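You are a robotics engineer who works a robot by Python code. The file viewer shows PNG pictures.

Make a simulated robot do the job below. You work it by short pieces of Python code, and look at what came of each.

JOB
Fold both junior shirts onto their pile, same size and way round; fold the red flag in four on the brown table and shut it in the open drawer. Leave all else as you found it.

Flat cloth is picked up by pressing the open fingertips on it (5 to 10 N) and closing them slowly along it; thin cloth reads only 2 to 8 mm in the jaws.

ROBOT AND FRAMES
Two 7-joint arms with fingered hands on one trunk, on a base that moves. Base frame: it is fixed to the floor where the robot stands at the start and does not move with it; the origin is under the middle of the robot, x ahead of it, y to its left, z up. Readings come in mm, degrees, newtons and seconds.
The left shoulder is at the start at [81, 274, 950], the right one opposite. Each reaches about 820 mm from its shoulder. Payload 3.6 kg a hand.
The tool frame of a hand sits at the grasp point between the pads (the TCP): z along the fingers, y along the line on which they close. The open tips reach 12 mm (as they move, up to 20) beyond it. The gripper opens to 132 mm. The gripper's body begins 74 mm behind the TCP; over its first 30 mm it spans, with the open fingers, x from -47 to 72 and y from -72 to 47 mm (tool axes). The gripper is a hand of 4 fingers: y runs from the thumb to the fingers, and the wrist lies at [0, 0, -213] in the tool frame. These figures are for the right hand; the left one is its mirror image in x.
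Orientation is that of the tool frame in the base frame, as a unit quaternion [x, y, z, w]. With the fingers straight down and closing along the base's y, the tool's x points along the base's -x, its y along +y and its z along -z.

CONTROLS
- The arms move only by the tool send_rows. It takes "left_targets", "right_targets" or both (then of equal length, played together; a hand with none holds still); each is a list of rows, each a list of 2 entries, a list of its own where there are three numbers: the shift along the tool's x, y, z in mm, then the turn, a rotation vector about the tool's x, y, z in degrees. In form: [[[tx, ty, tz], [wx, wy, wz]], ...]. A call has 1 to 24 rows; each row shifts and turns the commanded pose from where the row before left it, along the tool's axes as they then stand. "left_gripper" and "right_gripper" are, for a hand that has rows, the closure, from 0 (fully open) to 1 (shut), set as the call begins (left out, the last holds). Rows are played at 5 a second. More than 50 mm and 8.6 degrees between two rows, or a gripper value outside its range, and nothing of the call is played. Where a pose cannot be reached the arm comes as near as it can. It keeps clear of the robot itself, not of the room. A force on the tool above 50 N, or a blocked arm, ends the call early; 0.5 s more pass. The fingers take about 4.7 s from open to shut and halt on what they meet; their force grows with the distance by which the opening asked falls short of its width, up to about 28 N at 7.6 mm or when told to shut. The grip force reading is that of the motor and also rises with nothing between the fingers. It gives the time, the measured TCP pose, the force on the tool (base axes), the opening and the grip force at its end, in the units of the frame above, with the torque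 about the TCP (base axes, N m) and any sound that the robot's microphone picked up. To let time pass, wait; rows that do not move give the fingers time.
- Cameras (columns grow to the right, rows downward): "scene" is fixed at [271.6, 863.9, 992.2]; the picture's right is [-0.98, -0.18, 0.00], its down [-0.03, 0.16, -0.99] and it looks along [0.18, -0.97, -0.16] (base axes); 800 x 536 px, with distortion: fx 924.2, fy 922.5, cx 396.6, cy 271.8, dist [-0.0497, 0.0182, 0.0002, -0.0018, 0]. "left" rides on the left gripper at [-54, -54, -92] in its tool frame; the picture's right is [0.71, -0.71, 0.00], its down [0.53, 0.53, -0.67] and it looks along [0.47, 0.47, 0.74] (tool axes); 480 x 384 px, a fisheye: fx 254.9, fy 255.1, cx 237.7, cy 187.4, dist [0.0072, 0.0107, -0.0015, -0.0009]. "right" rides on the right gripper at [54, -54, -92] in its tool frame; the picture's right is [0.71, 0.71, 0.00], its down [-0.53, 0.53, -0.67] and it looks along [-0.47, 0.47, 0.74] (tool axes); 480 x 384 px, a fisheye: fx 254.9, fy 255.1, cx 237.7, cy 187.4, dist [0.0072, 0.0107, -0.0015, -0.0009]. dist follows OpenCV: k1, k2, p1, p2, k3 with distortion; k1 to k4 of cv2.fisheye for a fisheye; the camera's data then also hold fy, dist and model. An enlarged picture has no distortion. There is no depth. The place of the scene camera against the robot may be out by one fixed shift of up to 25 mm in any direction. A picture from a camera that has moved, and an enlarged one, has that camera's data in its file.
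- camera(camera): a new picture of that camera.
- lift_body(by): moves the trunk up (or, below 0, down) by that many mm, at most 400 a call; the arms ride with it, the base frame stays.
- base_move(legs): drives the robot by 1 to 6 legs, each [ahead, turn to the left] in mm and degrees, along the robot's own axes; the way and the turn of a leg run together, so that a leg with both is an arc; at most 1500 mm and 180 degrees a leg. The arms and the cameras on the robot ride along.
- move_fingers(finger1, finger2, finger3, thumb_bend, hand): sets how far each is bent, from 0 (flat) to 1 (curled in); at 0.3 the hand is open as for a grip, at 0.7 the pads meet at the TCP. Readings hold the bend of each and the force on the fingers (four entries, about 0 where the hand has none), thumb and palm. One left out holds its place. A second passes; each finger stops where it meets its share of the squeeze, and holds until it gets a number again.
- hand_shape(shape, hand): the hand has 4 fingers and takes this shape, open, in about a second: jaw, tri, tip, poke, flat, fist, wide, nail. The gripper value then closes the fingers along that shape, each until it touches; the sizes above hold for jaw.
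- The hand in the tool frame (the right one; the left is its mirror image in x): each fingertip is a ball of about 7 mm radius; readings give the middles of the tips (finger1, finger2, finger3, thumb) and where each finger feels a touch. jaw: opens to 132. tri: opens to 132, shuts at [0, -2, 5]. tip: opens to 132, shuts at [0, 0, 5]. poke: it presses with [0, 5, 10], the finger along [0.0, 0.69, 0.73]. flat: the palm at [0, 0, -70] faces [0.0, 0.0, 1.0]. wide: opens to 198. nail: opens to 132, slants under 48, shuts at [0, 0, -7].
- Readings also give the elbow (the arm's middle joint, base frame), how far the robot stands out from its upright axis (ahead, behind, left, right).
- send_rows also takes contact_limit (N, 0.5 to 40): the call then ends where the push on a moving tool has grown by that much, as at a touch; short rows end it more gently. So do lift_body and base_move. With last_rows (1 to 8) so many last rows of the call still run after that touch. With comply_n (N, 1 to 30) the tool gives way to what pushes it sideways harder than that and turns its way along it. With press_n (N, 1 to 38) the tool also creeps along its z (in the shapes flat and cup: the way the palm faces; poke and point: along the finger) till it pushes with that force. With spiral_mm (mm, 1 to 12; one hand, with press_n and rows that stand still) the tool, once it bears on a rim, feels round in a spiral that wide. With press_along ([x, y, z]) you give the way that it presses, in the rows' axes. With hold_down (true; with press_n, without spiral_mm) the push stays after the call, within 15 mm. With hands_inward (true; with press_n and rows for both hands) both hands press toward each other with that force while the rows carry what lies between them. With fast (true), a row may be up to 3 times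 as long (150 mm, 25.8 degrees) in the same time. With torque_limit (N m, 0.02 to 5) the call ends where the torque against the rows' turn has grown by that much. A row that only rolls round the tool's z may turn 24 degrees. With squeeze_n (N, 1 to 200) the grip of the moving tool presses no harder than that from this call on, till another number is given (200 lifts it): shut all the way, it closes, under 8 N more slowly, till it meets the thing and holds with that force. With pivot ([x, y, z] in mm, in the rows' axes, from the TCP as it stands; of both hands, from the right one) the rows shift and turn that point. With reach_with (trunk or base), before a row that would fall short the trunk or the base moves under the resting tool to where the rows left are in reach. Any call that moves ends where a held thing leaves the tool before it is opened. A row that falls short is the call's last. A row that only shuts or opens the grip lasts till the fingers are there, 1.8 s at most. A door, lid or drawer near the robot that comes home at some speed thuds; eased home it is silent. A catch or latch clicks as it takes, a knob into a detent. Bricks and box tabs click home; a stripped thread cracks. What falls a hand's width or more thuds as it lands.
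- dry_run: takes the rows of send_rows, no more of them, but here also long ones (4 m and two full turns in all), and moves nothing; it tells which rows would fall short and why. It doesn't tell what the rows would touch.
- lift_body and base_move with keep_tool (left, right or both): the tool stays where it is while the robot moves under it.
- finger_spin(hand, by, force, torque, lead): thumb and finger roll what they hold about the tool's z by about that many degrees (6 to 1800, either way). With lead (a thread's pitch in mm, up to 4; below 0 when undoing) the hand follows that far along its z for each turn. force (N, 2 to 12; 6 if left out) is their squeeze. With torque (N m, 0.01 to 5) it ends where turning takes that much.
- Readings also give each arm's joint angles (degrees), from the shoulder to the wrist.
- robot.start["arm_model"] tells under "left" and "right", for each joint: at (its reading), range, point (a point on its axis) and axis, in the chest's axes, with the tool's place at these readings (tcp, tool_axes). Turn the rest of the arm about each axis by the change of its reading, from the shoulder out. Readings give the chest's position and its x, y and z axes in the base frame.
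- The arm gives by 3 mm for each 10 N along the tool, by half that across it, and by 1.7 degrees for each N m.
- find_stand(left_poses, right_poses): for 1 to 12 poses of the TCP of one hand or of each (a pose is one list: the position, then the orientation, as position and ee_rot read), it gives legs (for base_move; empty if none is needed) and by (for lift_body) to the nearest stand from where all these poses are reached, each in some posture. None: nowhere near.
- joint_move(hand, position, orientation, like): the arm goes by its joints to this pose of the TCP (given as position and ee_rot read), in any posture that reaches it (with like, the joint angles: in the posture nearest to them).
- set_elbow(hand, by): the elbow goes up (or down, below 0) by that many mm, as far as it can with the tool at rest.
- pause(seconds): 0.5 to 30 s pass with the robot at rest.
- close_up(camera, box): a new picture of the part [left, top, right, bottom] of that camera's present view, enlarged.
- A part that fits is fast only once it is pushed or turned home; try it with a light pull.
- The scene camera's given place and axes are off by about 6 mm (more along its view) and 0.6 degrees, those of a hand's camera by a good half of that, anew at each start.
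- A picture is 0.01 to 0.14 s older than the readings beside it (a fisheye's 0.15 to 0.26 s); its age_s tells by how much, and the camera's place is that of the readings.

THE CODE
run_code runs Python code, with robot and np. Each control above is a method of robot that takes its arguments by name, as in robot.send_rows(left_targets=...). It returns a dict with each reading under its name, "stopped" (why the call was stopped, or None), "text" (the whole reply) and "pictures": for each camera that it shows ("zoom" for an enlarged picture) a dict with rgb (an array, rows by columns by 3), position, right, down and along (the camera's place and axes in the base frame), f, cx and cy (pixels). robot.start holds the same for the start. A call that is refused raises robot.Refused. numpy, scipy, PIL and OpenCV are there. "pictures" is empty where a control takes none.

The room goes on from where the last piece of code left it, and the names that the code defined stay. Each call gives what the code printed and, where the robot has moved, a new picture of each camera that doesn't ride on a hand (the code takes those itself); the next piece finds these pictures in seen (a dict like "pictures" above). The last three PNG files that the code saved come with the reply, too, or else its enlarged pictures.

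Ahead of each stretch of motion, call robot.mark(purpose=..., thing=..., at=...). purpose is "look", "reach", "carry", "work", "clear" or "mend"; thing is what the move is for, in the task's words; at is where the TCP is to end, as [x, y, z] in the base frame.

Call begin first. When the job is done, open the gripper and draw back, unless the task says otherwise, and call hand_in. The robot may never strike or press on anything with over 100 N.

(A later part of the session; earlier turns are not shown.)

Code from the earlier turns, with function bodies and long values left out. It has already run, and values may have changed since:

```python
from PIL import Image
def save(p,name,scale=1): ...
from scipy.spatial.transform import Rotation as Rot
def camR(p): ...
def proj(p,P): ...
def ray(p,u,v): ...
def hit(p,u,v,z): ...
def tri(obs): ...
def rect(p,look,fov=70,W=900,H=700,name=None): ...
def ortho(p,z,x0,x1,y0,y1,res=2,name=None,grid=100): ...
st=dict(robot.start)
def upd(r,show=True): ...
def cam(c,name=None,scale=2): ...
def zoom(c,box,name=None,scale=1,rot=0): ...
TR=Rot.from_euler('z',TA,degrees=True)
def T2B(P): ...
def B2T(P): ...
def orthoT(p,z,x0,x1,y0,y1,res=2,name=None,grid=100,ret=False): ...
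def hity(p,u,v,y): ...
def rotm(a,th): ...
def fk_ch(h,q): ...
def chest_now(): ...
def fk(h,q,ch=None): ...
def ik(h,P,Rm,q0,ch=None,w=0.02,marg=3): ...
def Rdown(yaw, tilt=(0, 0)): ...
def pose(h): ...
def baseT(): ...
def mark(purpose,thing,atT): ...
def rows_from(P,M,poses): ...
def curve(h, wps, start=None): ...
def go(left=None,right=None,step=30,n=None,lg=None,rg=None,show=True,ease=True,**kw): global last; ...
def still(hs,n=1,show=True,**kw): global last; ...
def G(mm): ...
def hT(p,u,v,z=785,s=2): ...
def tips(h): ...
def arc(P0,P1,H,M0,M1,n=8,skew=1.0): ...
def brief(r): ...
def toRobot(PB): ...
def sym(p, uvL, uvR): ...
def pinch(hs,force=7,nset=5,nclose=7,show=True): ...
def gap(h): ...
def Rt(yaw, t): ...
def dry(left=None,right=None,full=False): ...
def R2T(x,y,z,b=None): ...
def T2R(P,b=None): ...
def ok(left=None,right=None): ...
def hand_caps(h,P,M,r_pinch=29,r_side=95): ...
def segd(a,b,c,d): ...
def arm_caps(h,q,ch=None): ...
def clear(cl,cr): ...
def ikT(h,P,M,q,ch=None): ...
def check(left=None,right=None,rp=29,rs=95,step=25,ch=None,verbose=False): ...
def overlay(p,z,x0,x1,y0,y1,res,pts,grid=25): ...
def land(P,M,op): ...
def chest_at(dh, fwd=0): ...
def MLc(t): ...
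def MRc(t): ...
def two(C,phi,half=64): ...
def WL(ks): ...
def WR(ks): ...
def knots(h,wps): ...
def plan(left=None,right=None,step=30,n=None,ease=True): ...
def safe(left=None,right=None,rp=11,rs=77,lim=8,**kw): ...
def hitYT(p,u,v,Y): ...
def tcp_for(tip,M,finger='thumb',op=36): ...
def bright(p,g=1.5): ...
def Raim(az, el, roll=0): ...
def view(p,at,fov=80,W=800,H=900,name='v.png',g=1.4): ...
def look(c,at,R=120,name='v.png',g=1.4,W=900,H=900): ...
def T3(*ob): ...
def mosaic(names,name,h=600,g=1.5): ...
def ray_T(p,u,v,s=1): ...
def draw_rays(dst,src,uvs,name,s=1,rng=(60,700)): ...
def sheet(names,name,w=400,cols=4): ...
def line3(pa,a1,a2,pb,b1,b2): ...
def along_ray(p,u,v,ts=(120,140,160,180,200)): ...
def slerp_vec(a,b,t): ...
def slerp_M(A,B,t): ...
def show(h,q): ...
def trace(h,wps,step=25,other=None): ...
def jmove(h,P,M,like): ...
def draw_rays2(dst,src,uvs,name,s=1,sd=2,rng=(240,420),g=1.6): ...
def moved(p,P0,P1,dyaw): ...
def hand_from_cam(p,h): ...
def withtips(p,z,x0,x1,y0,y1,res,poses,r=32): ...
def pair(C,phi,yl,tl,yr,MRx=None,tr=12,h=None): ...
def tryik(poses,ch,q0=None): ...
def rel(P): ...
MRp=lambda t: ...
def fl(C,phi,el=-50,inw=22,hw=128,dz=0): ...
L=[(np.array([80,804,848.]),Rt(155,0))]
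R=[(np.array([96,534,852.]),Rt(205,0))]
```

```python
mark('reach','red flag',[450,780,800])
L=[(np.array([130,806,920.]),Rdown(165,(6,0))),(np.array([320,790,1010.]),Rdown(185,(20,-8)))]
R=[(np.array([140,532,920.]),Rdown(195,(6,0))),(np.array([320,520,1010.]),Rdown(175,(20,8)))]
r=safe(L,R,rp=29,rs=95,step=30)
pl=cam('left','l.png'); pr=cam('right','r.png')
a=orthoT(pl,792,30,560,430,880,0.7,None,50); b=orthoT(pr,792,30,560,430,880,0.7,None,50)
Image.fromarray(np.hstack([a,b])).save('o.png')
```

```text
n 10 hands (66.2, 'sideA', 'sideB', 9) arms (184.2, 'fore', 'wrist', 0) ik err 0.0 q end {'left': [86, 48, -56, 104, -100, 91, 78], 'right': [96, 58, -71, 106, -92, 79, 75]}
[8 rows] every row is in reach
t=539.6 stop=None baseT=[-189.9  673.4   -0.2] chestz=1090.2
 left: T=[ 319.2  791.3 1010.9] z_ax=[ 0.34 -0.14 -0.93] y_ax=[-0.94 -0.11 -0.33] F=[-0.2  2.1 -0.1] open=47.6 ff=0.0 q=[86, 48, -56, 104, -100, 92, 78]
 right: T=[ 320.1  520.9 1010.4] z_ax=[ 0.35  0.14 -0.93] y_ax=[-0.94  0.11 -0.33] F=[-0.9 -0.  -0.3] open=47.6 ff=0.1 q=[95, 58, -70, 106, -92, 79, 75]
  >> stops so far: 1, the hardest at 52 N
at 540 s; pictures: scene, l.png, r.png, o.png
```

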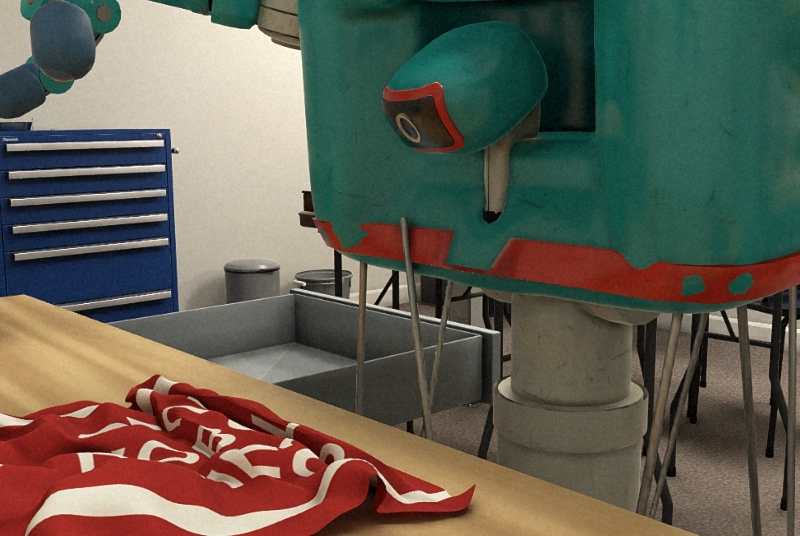

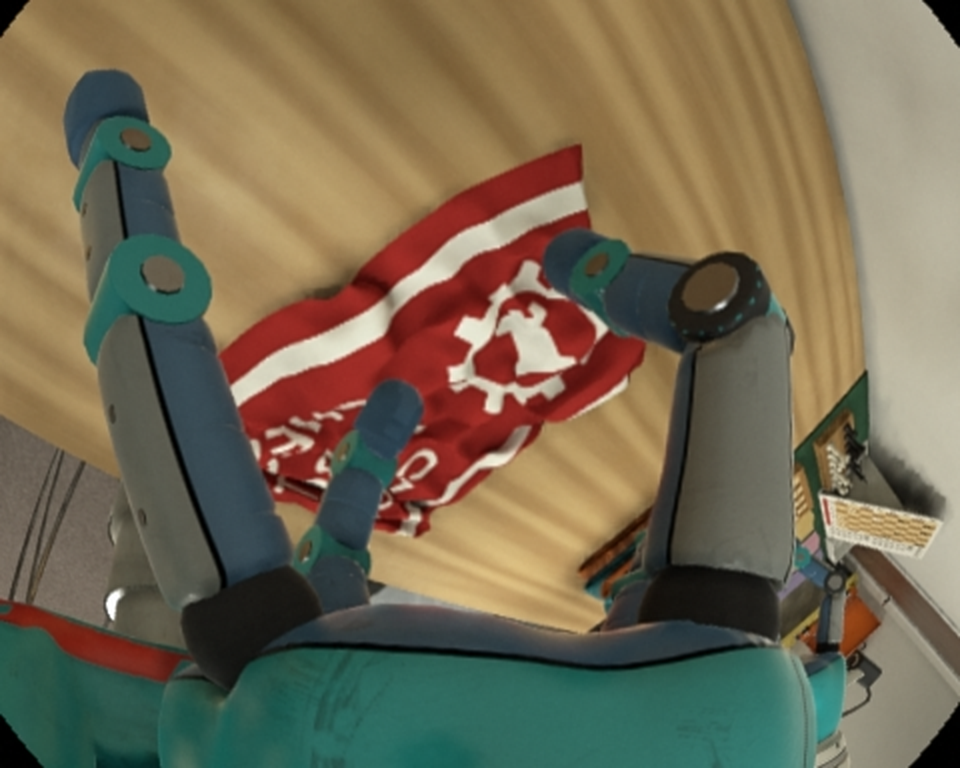

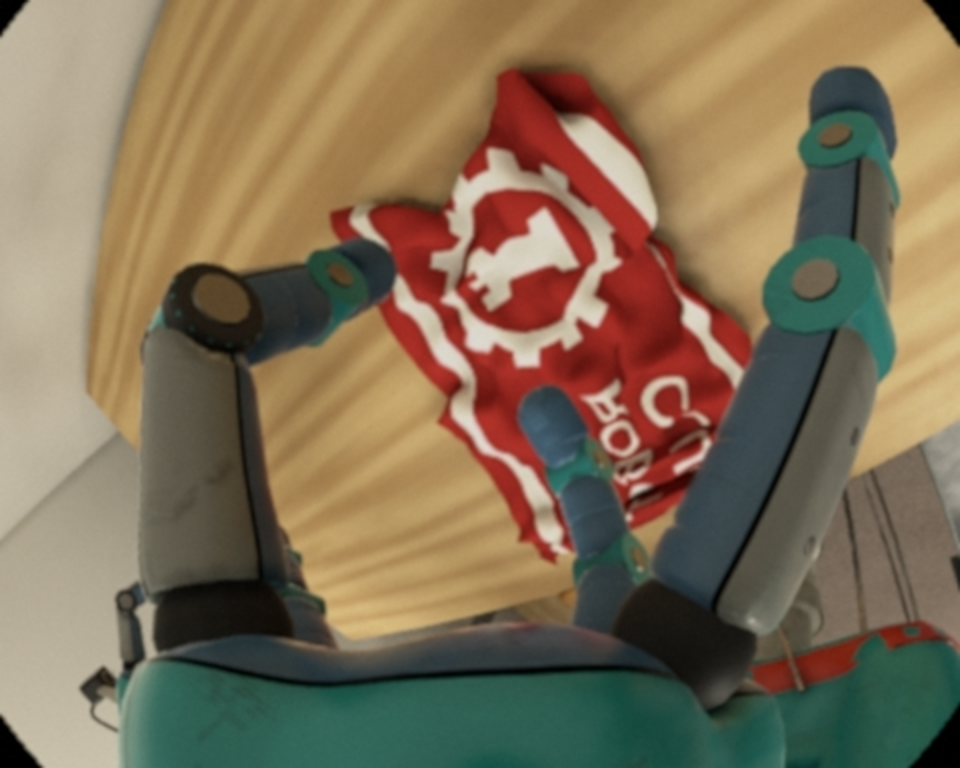

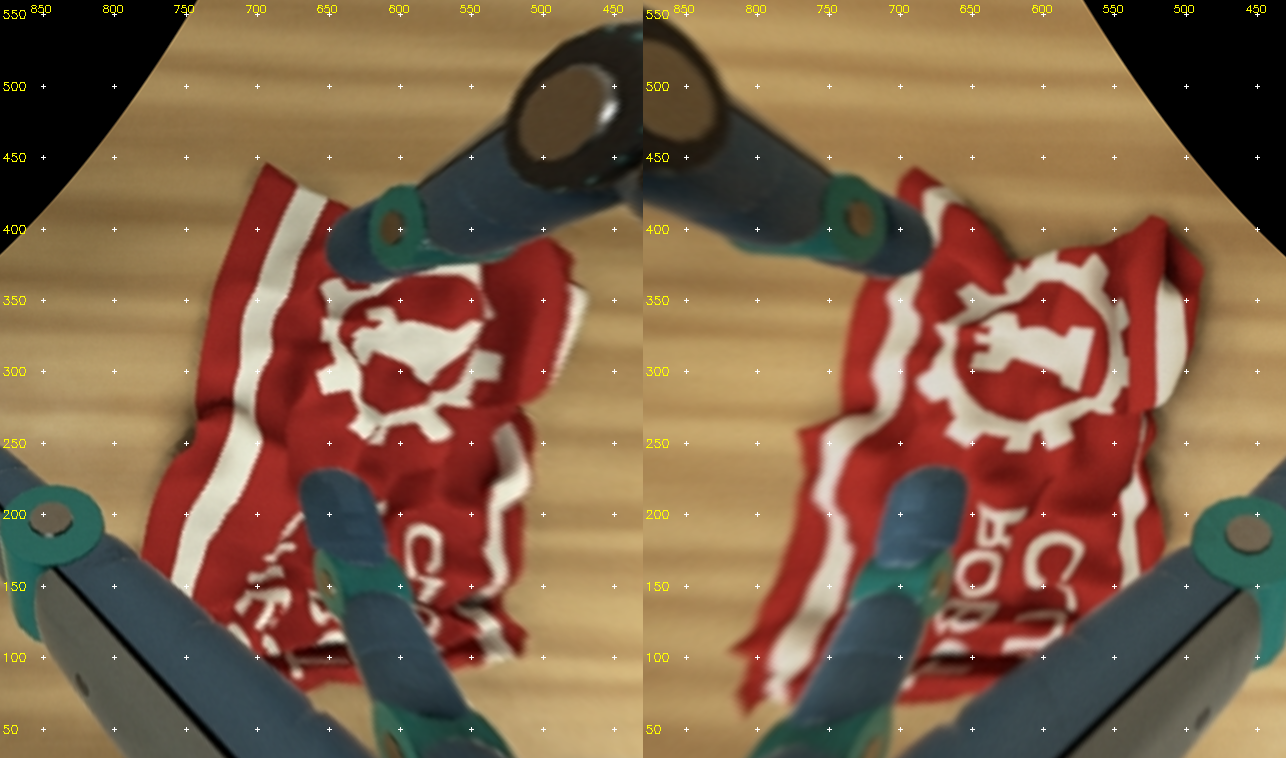

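```python
g1=look('right',[370,540,800],120,'a.png',1.5); g2=look('left',[340,560,800],130,'b.png',1.5); g1L=pl; g1R=pr
```

```text
at 540 s; pictures: a.png, b.png
```

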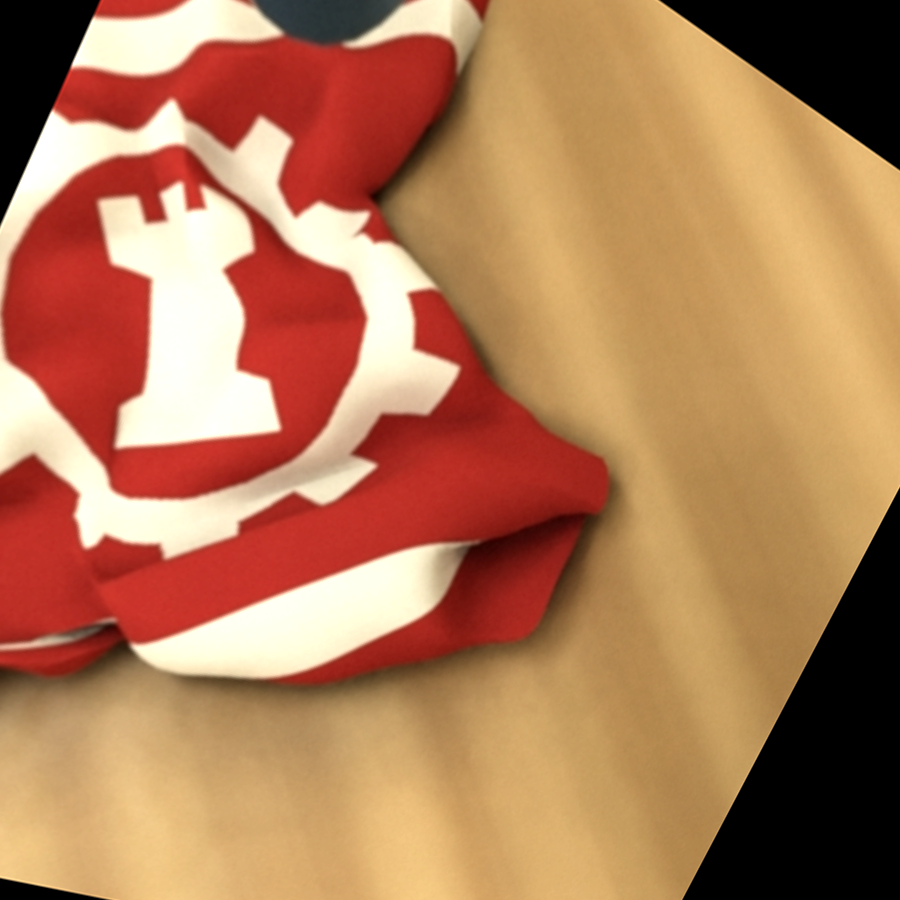

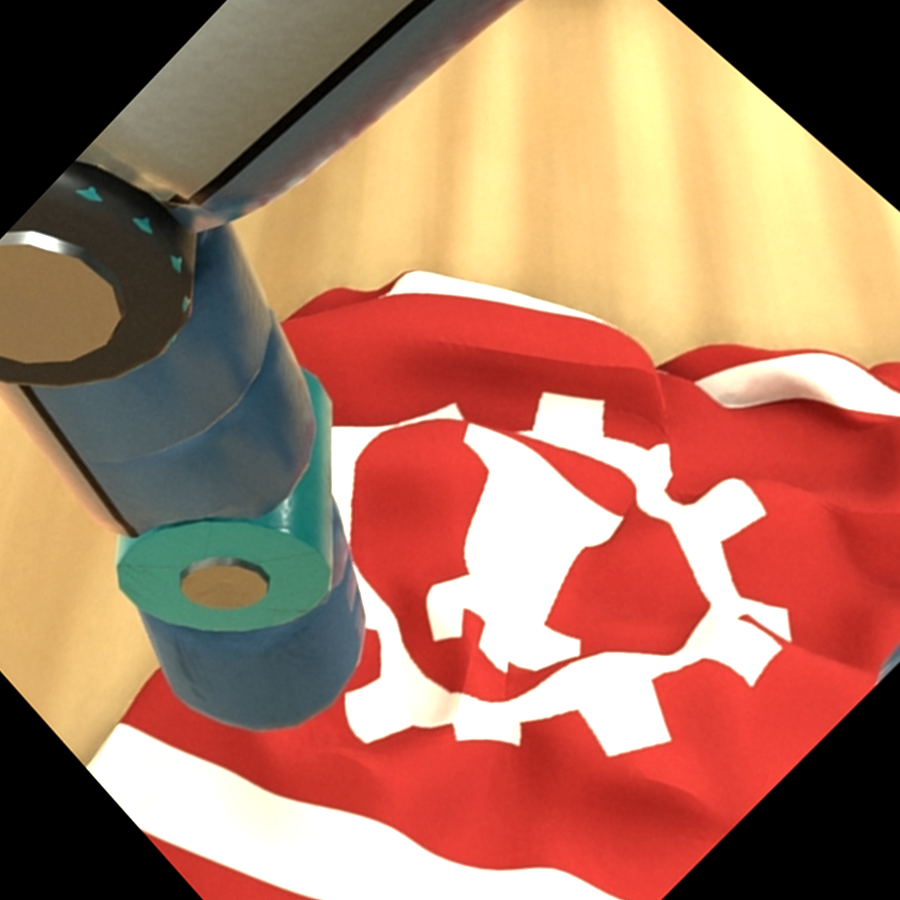

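```python
ps=seen['scene']
print('C',T3((g1L,581,145,2),(g1R,331,214,2)))
print('A',T3((ps,476,484,1),(g1R,555,561,2)), hT(ps,465,510,785,1),hT(ps,378,513,785,1),hT(ps,448,492,790,1))
ch,b=chest_at(12,10); print(b)
b0=baseT()
def emu(P,M,b):
    # the same pose against the body, expressed at the present stand
    return R2T(*T2R(np.array(P,float),b),b=b0),Rot.from_euler('z',b0[2]-b[2],degrees=True).as_matrix()@M
b=np.array([-180,662,11.5])
dry(left=[emu([110,800,880],Rt(140,0),b),emu([68,795,794],Rt(135,0),b)],right=[emu([430,690,880],Rt(198,0),b),emu([432,688,794],Rt(198,0),b)])
check(left=[emu([110,800,880],Rt(140,0),b),emu([68,795,794],Rt(135,0),b)],right=[emu([430,690,880],Rt(198,0),b),emu([432,688,794],Rt(198,0),b)])
```

```text
C (array([444.4, 692. , 790.6]), array([2.2, 2.2]))
A (array([ 69.1, 795.7, 799.7]), array([0.1, 0.1])) [ 73.8 792.2 785. ] [111.1 763.4 785. ] [ 71.5 776.9 790. ]
[-179.09  666.33   11.8 ]
[12 rows] every row is in reach
n 16 hands (60.4, 'sideA', 'sideB', 0) arms (191.9, 'palm', 'fore', 4) ik err 0.0 q end {'left': [71, 33, -79, 130, -110, 91, 53], 'right': [85, 15, -80, 36, -89, 79, 30]}
at 540 s; pictures: scene
```

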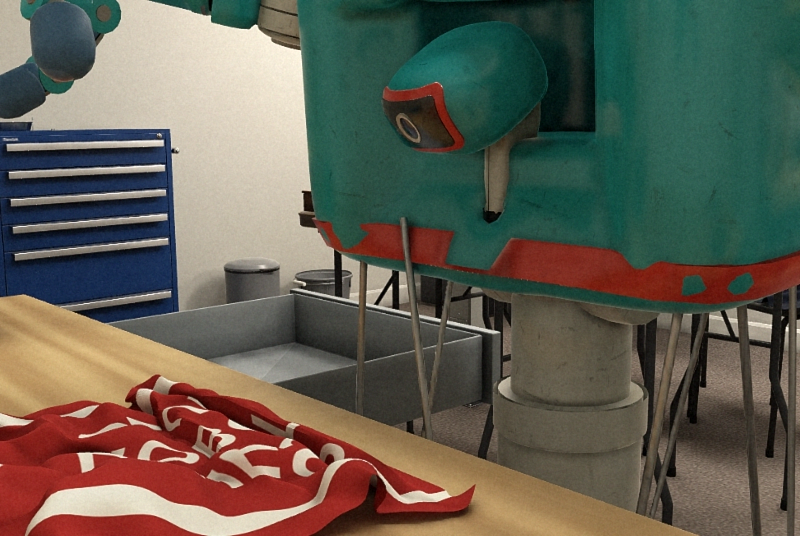

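```python
mark('reach','red flag',[432,688,795])
r=upd(robot.base_move(legs=[[0,12]]),False)
L=[(np.array([150,830,910.]),Rt(150,-6)),(np.array([78,792,850.]),Rt(140,0))]
R=[(np.array([405,665,915.]),Rdown(195,(8,2))),(np.array([432,688,850.]),Rt(198,0))]
r=safe(L,R,rp=29,rs=95,step=28)
pl=cam('left'); pr=cam('right')
g3=look('left',[75,790,790],60,'a.png',1.4); g4=look('right',[435,688,788],60,'b.png',1.4); vs=zoom('scene',[330,420,530,536],'z.png')
```

```text
n 12 hands (66.5, 'sideA', 'sideB', 0) arms (201.3, 'cam', 'fore', 7) ik err 0.0 q end {'left': [77, 34, -72, 128, -100, 94, 57], 'right': [90, 17, -78, 36, -88, 84, 30]}
[10 rows] every row is in reach
t=544.7 stop=None baseT=[-185.9  664.    11.6] chestz=1090.3
 left: T=[ 77.6 792.1 849.7] z_ax=[ 0. -0. -1.] y_ax=[-0.76  0.64 -0.  ] F=[-0.3  0.1  0.1] open=47.6 ff=0.0 q=[77, 34, -71, 129, -100, 94, 57]
 right: T=[431.8 687.6 851.2] z_ax=[ 0.  0. -1.] y_ax=[-0.95 -0.31 -0.  ] F=[-0.4 -0.2 -0.1] open=47.6 ff=0.1 q=[90, 18, -78, 37, -88, 84, 30]
  >> stops so far: 1, the hardest at 52 N
at 545 s; pictures: scene, a.png, b.png, z.png
```

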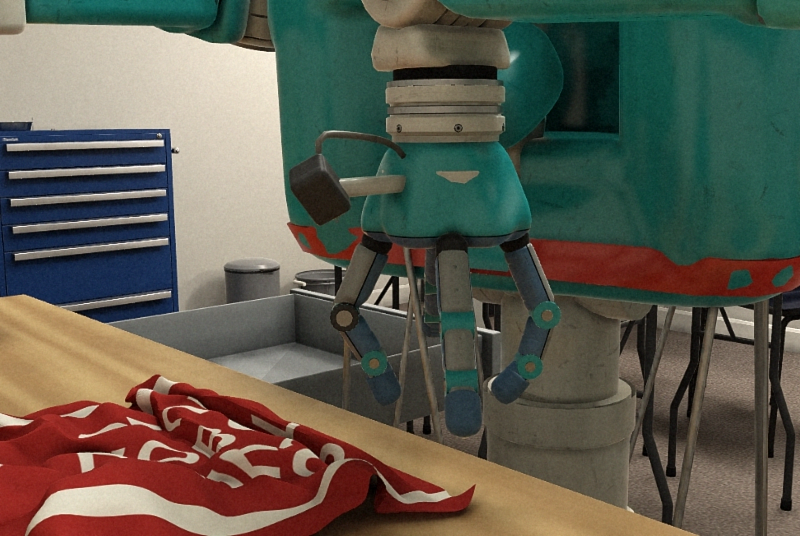

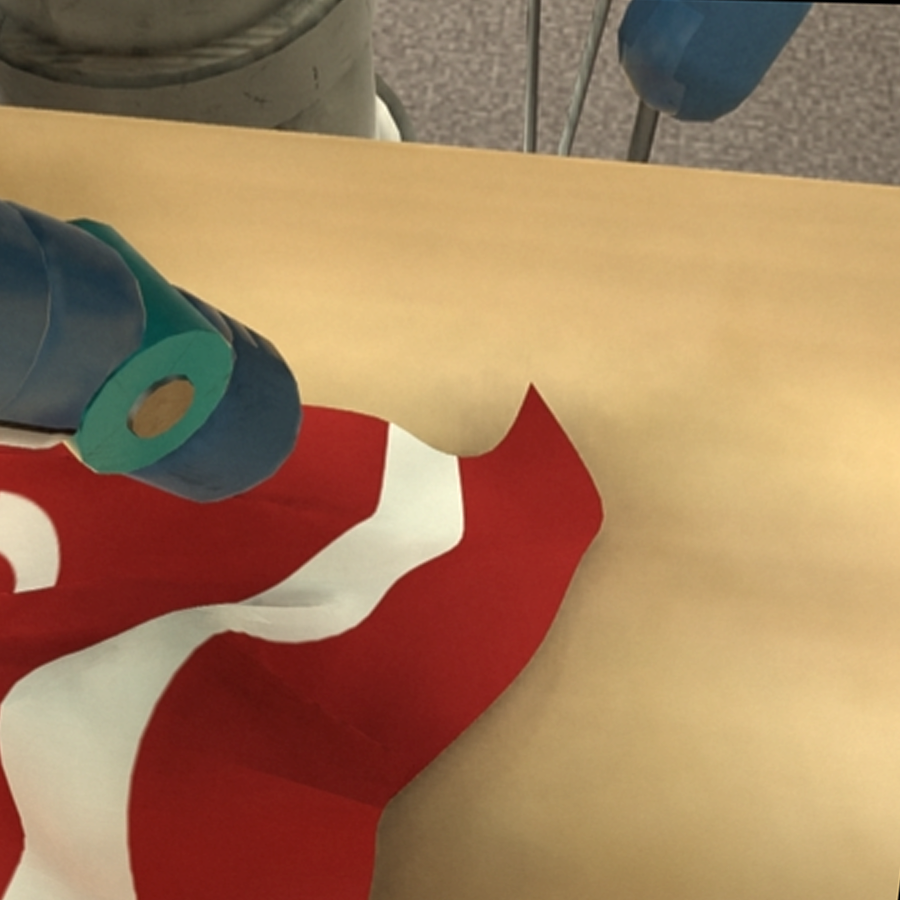

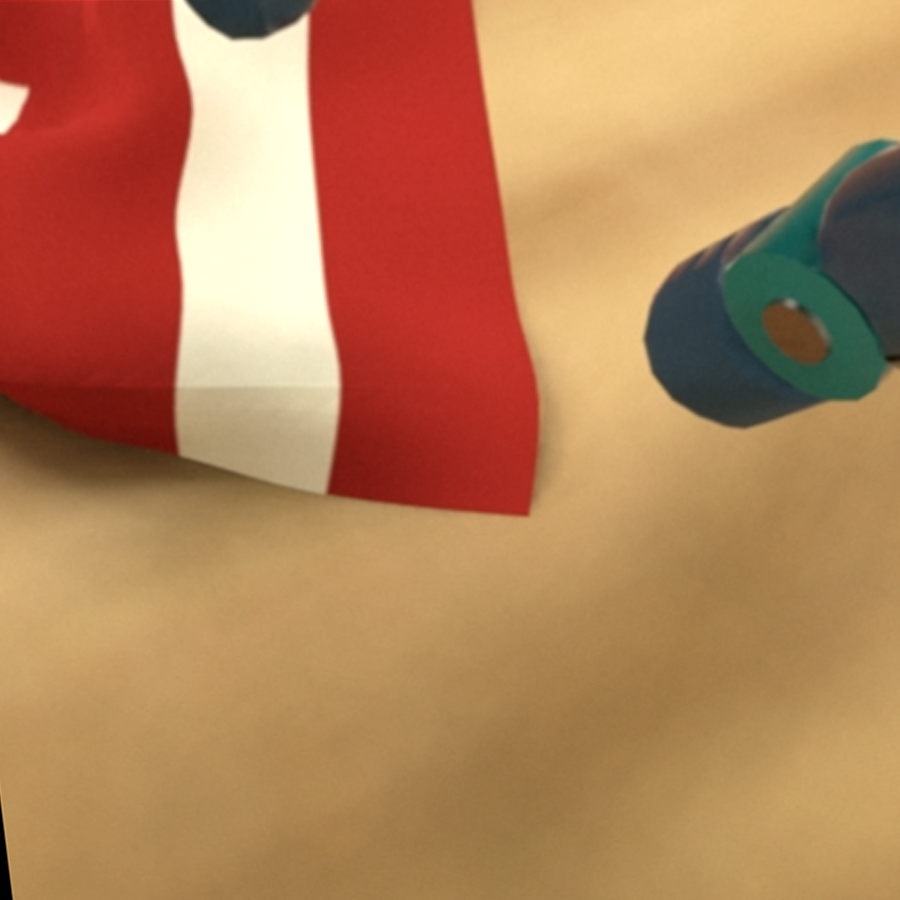

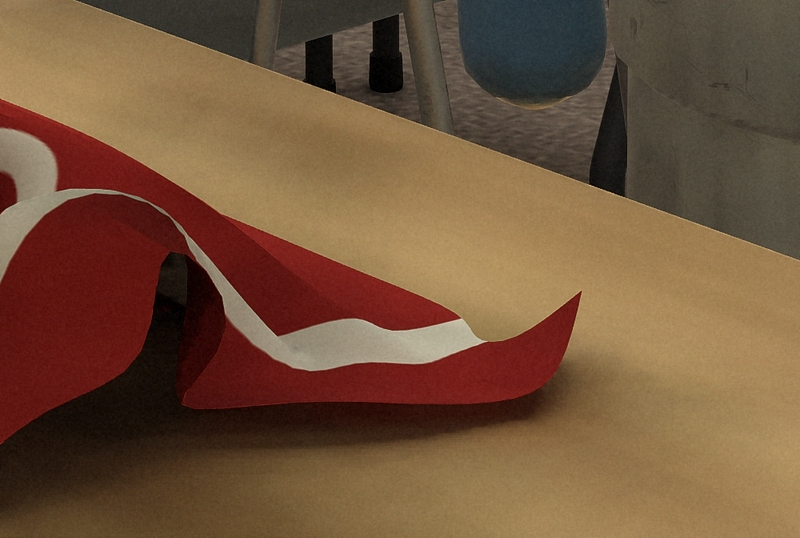

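```python
print('Atip',T3((g3,532,383,1),(vs,581,291,1)),'stripe',T3((g3,458,456,1),(vs,487,341,1)),T3((g3,390,422,1),(vs,462,319,1)), hT(g3,603,515,788,1))
print('C',T3((g4,530,516,1),(g1R,331,214,2)),T3((g4,530,516,1),(g1L,581,145,2)),hT(g4,530,516,786,1),hT(g4,327,494,786,1),hT(g4,473,0,786,1))
MA=Rt(138,1); PA=np.array([78,789,799.]); MC=Rt(200,-1); PC=np.array([431,688,800.])
a=withtips(pl,788,0,180,700,880,0.3,[(PA,MA)],30); b_=withtips(pr,786,340,520,600,780,0.3,[(PC,MC)],30)
Image.fromarray(np.hstack([a,b_])).save('o.png')
```

```text
Atip (array([ 71.9, 799.3, 802.2]), array([1.2, 1.2])) stripe (array([ 79.9, 790.5, 794.8]), array([1.8, 1.8])) (array([ 75.3, 781. , 793.7]), array([1.7, 1.7])) [ 81.2 811.  788. ]
C (array([445.4, 695.5, 782.9]), array([1.7, 1.7])) (array([447.9, 691.8, 789.5]), array([1.1, 1.1])) [447.6 693.3 786. ] [432.3 671.  786. ] [364.5 729.1 786. ]
at 545 s; pictures: o.png
```

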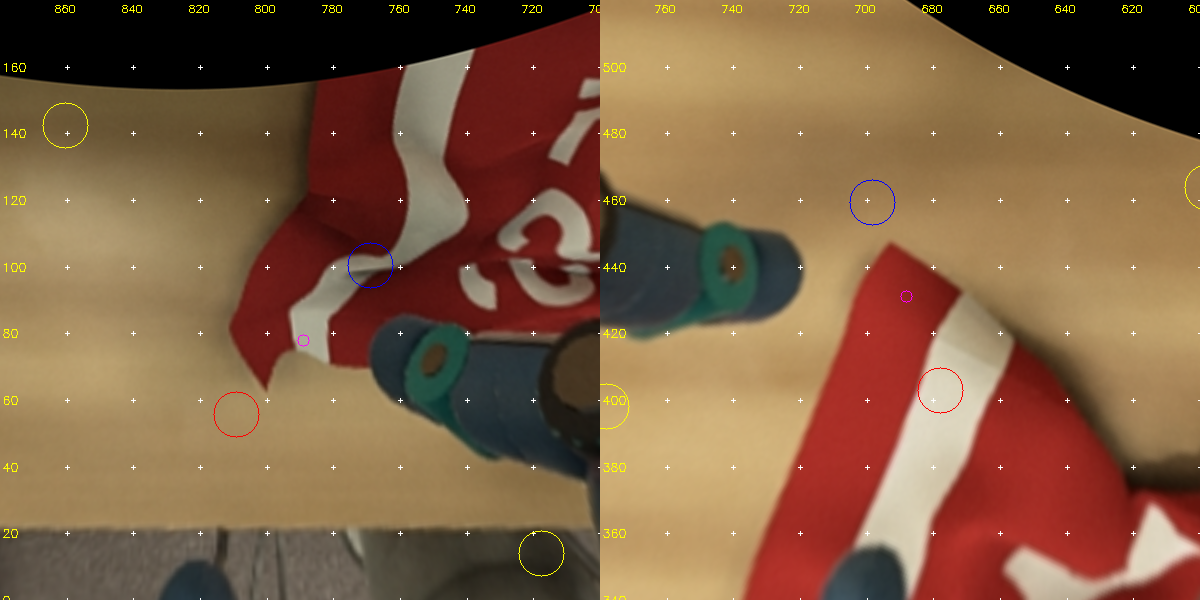

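```python
MA=Rt(126,0.8); PA=np.array([76,799,799.]); MC=Rt(200,-0.3); PC=np.array([433,689,800.])
go([(PA+[0,0,22],MA),(PA,MA)],[(PC+[0,0,22],MC),(PC,MC)],step=16,show=False)
still(['left','right'],4,press_n=7.5); print(st['left_finger forces'],st['right_finger forces'])
```

```text
t=547.6 stop=None baseT=[-185.9  664.    11.6] chestz=1090.5
 left: T=[ 75.9 798.1 793. ] z_ax=[-0.  0. -1.] y_ax=[-0.59  0.81  0.  ] F=[ 0.5 -0.3  7.4] open=48.1 ff=0.0 q=[72, 34, -78, 126, -108, 90, 41]
 right: T=[432.3 688.5 796.8] z_ax=[ 0. -0. -1.] y_ax=[-0.94 -0.34 -0.  ] F=[-0.9 -0.9  9. ] open=45.5 ff=0.1 q=[86, 12, -79, 28, -89, 80, 24]
  >> stops so far: 1, the hardest at 52 N
[0.1, 0.3, 0.1, 0.0, 0.0, 0.0] [0.1, 0.0, 0.0, 0.0, 2.3, 0.0]
at 548 s; pictures: scene
```

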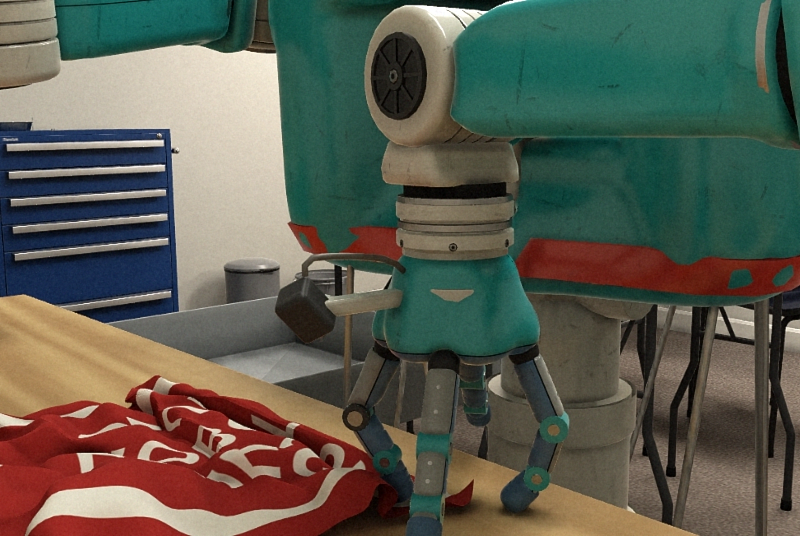

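```python
still(['left','right'],9,press_n=7.5,left_gripper=1,right_gripper=1,show=False)
still(['left','right'],1); print(gap('left'),gap('right'))
pl=cam('left','l.png'); pr=cam('right','r.png')
```

```text
t=552.8 stop=None baseT=[-185.9  664.    11.6] chestz=1090.4
 left: T=[ 76.  798.7 795. ] z_ax=[-0.01  0.01 -1.  ] y_ax=[-0.59  0.81  0.01] F=[0.6 0.8 8.5] open=0.0 ff=28.0 q=[72, 34, -78, 126, -108, 90, 41]
 right: T=[433.8 688.8 796.8] z_ax=[ 0.01  0.   -1.  ] y_ax=[-0.94 -0.34 -0.01] F=[1.7 0.3 6.7] open=0.0 ff=28.0 q=[86, 12, -80, 29, -89, 80, 25]
  >> stops so far: 1, the hardest at 52 N
5.8 9.2
at 553 s; pictures: scene, l.png, r.png
```

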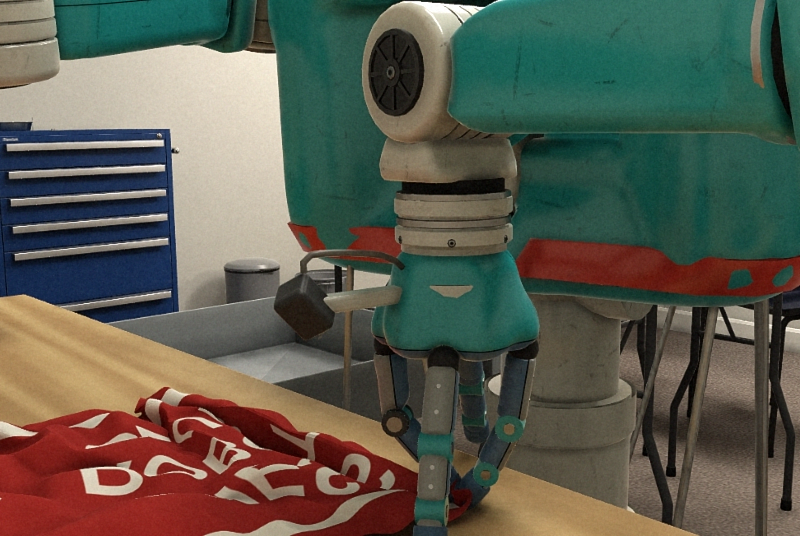

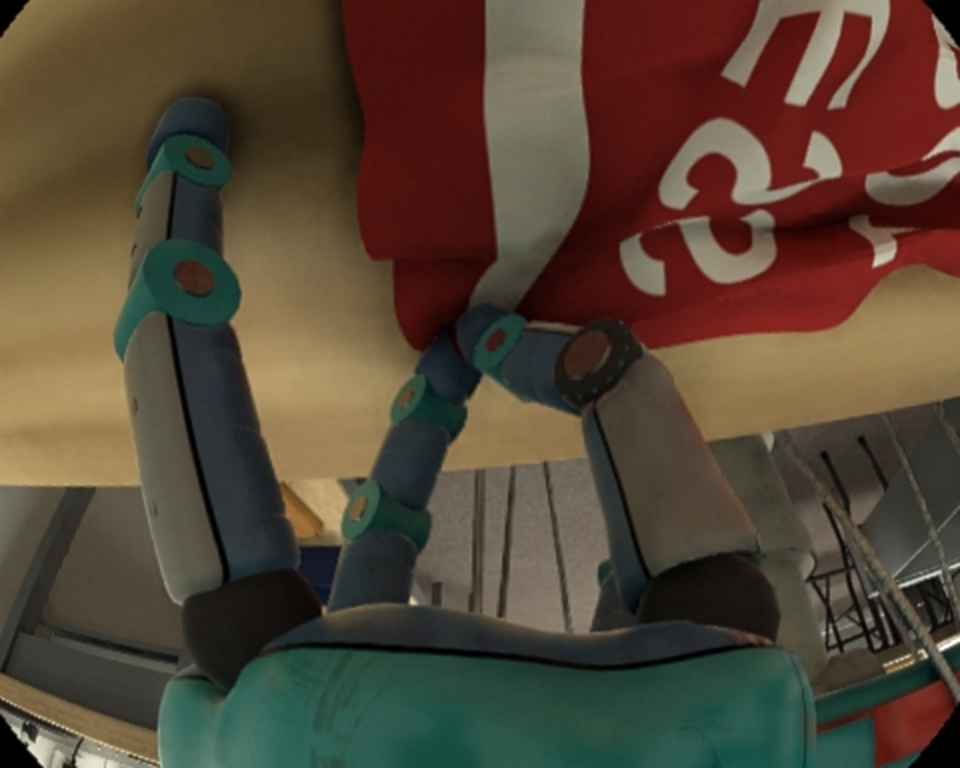

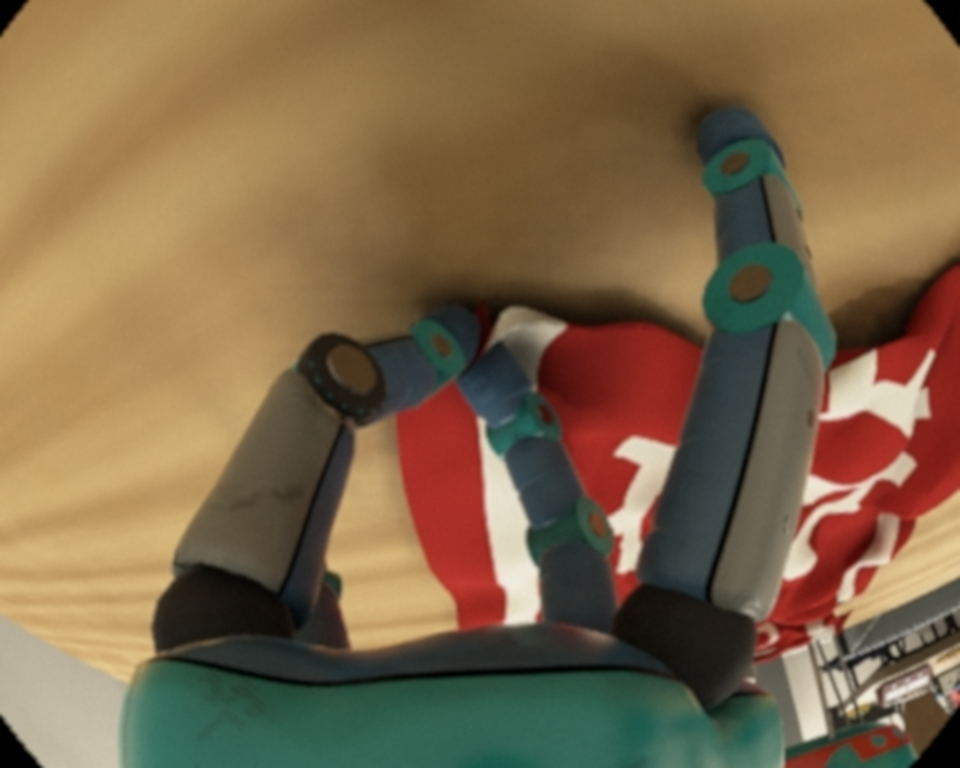

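```python
mark('work','red flag',R2T(640,140,1120))
hb=baseT()[2]
Rh=Rot.from_euler('z',hb,degrees=True).as_matrix()
def RR(yaw,tilt=(0,0)): return Rh@Rdown(yaw,tilt)      # orientation against the body
def rp(h): 
    P,M=pose(h); return T2R(P).round(1)
print(rp('left'),rp('right'))
Lw=[(R2T(290,85,830),RR(112)),(R2T(400,220,940),RR(80,(8,-8))),(R2T(560,330,1070),RR(45,(20,-18))),(R2T(630,335,1120),RR(35,(28,-20)))]
Rw=[(R2T(612,-102,830),RR(186)),(R2T(625,-85,940),RR(172,(10,8))),(R2T(635,-50,1070),RR(160,(22,18))),(R2T(630,-50,1120),RR(155,(28,20)))]
out,_=plan(Lw,Rw,step=30); print([int(np.linalg.norm(a[0]-b[0])) for a,b in zip(out['left'],out['right'])])
check(Lw,Rw,rp=11,rs=77); dry(Lw,Rw);
```

```text
[283.7  79.3 795. ] [ 612.1 -100.3  796.8]
[373, 371, 370, 369, 369, 371, 375, 378, 379, 381, 382, 384, 385, 386, 387, 387, 386, 385, 384]
n 23 hands (206.5, 'cam', 'palm', 2) arms (203.0, 'cam', 'fore', 0) ik err 0.0 q end {'left': [88, 64, -49, 66, -84, 83, -121], 'right': [105, 36, -67, 64, -89, 74, 78]}
[15 rows] every row is in reach
at 553 s; pictures: scene
```

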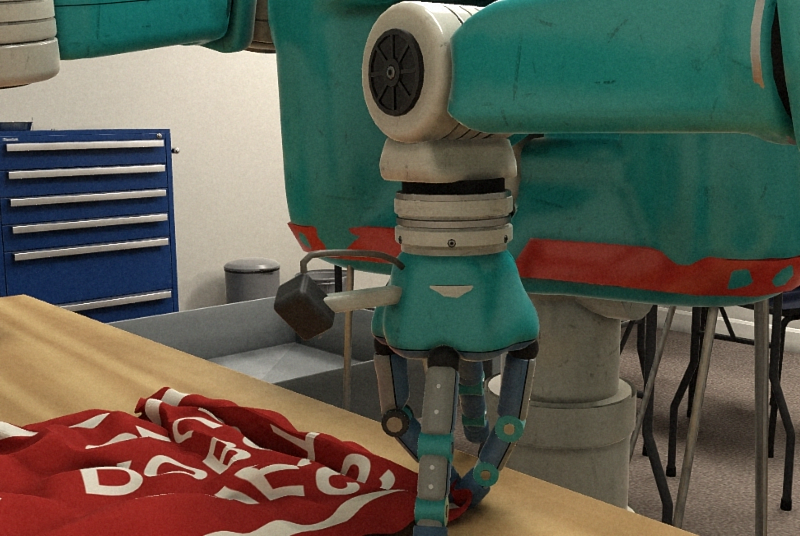

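```python
r=go(Lw[:1],Rw[:1],n=3,ease=False,show=False)
print(gap('left'),gap('right'),st['left_finger_force'],st['right_finger_force'])
pl=cam('left','l.png')
def redfrac(p,box):
    im=p['rgb'][box[1]:box[3],box[0]:box[2]].astype(float); return float(((im[...,0]>1.9*im[...,1])&(im[...,0]>35)).mean())
print(redfrac(pl,(205,140,235,175)))
```

```text
7.3 7.2 28.0 27.8
0.38666666666666666
at 554 s; pictures: scene, l.png
```

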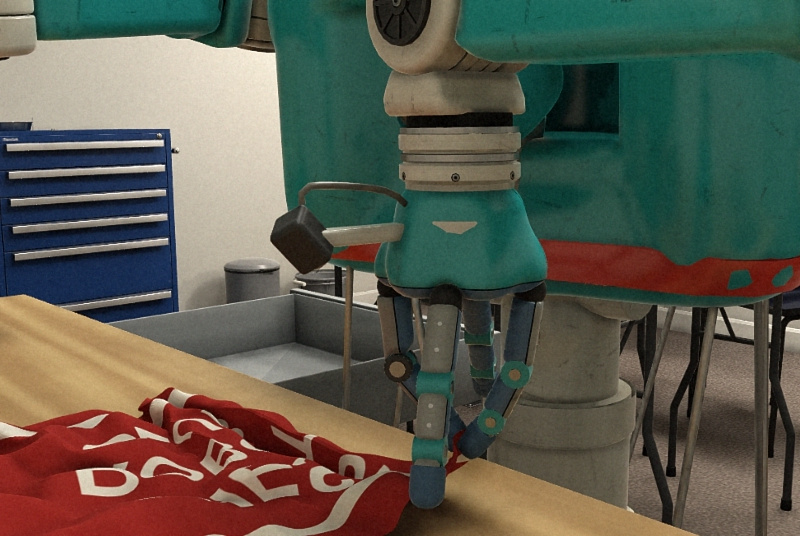

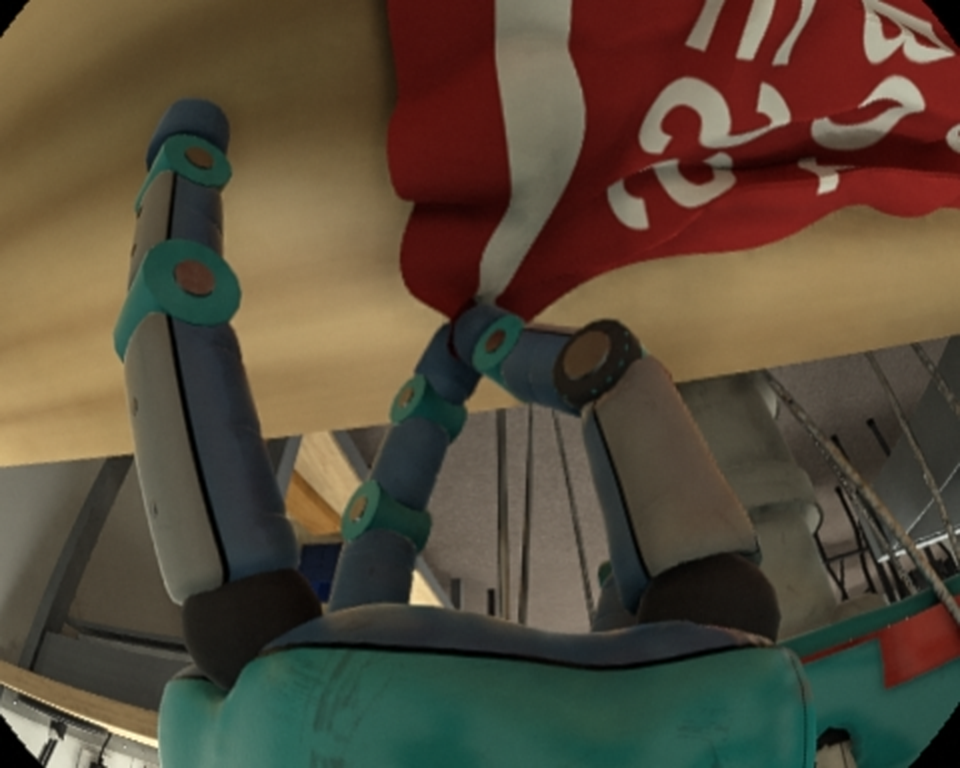

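```python
r=go(Lw[1:],Rw[1:],step=28)
print(gap('left'),gap('right'))
pl=cam('left','l.png'); pr=cam('right','r.png')
```

```text
t=560.9 stop=None baseT=[-185.9  664.    11.6] chestz=1090.3
 left: T=[ 364.  1117.3 1120.2] z_ax=[ 0.52 -0.23 -0.82] y_ax=[0.63 0.75 0.19] F=[-0.8  3.3 -0.8] open=0.0 ff=28.6 q=[87, 64, -48, 67, -85, 83, -121]
 right: T=[ 440.8  743.1 1119.1] z_ax=[ 0.38  0.41 -0.83] y_ax=[-0.91  0.3  -0.28] F=[-0.8 -0.5  0. ] open=0.0 ff=27.6 q=[106, 36, -67, 64, -89, 74, 78]
  >> stops so far: 1, the hardest at 52 N
4.7 7.9
at 561 s; pictures: scene, l.png, r.png
```

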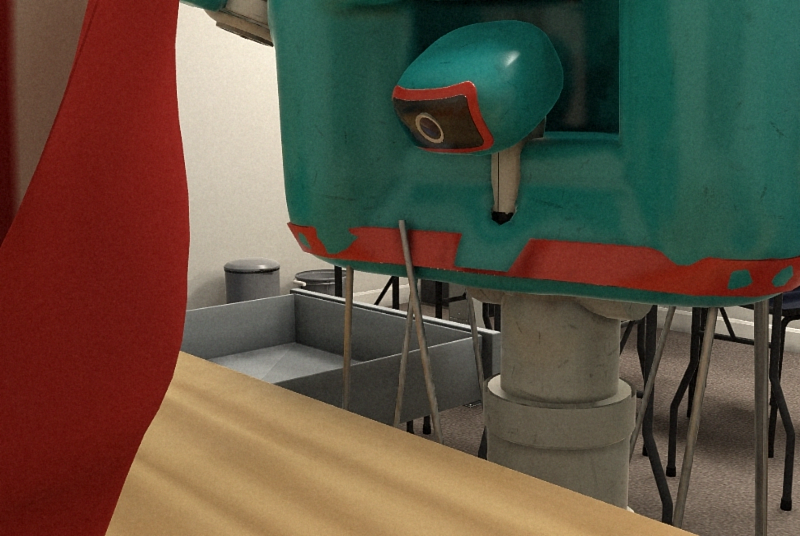

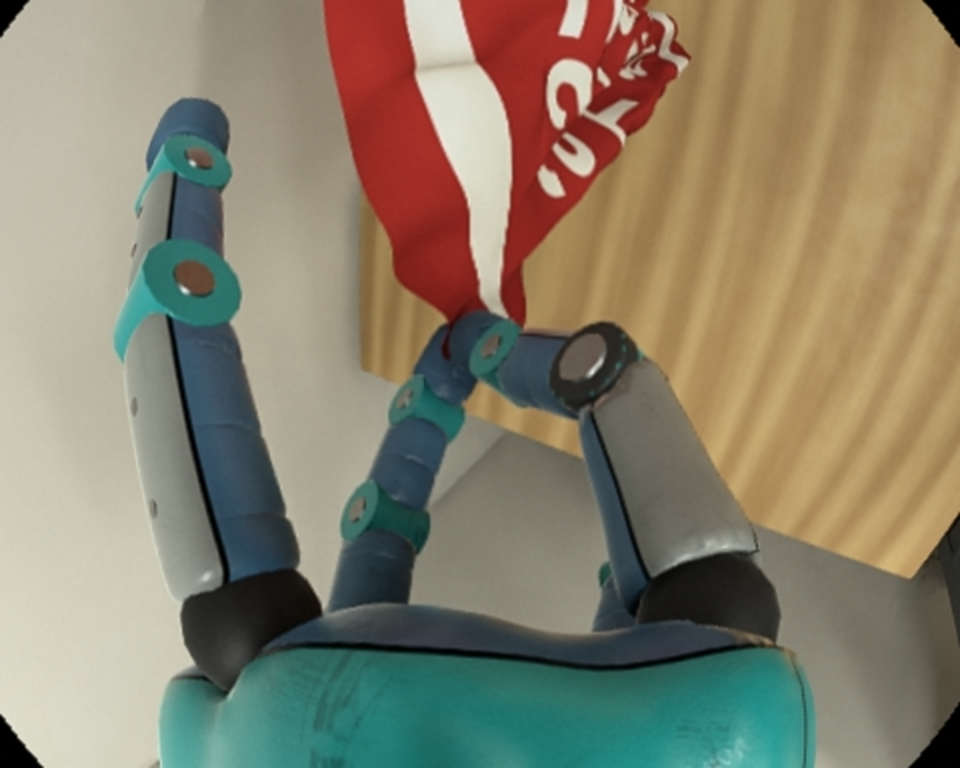

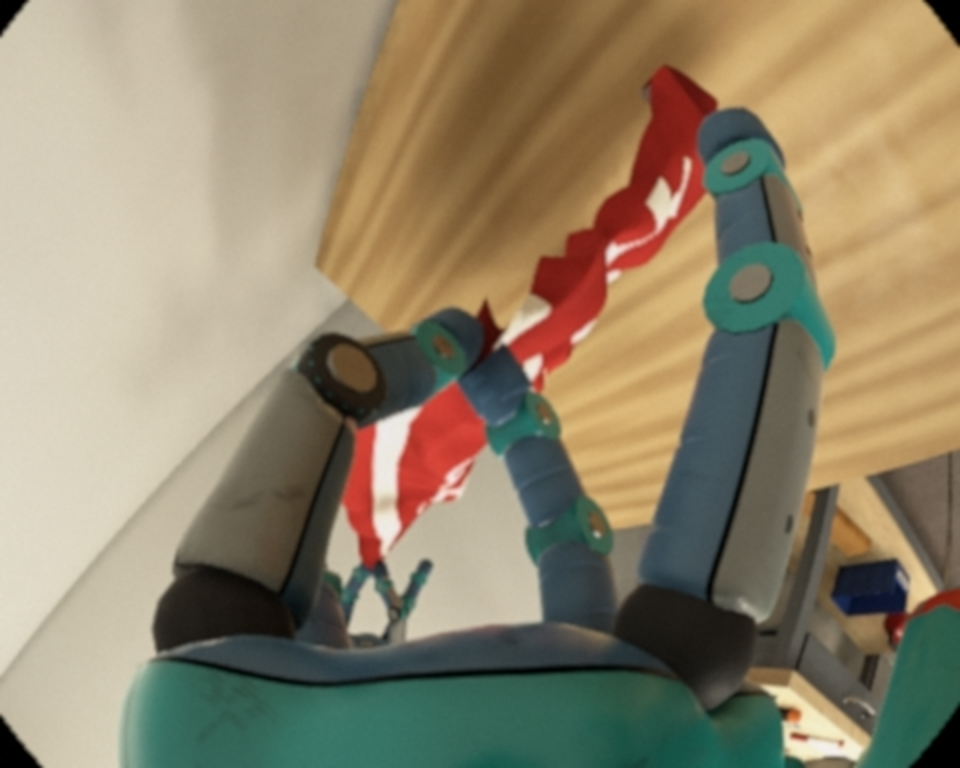

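```python
def Fr(h): return (np.array(st[h+'_force'])@TR.as_matrix()@Rh).round(1)
print(Fr('left'),Fr('right'))
PL,ML=pose('left');PR,MR=pose('right'); u=(PL-PR)/np.linalg.norm(PL-PR)
r=go([(PL+u*10,ML)],[(PR-u*10,MR)],n=5,ease=False,contact_limit=2.0,show=False)
print(r['stopped'],np.linalg.norm(pose('left')[0]-pose('right')[0]),Fr('left'),Fr('right'),gap('left'),gap('right'))
pl=cam('left','l.png'); pr=cam('right','r.png')
```

```text
[-0.1  3.4 -0.8] [-0.9 -0.3  0. ]
None 401.00506231218594 [ 0.2  3.1 -1. ] [-0.7  0.  -0.1] 4.7 7.9
at 567 s; pictures: scene, l.png, r.png
```

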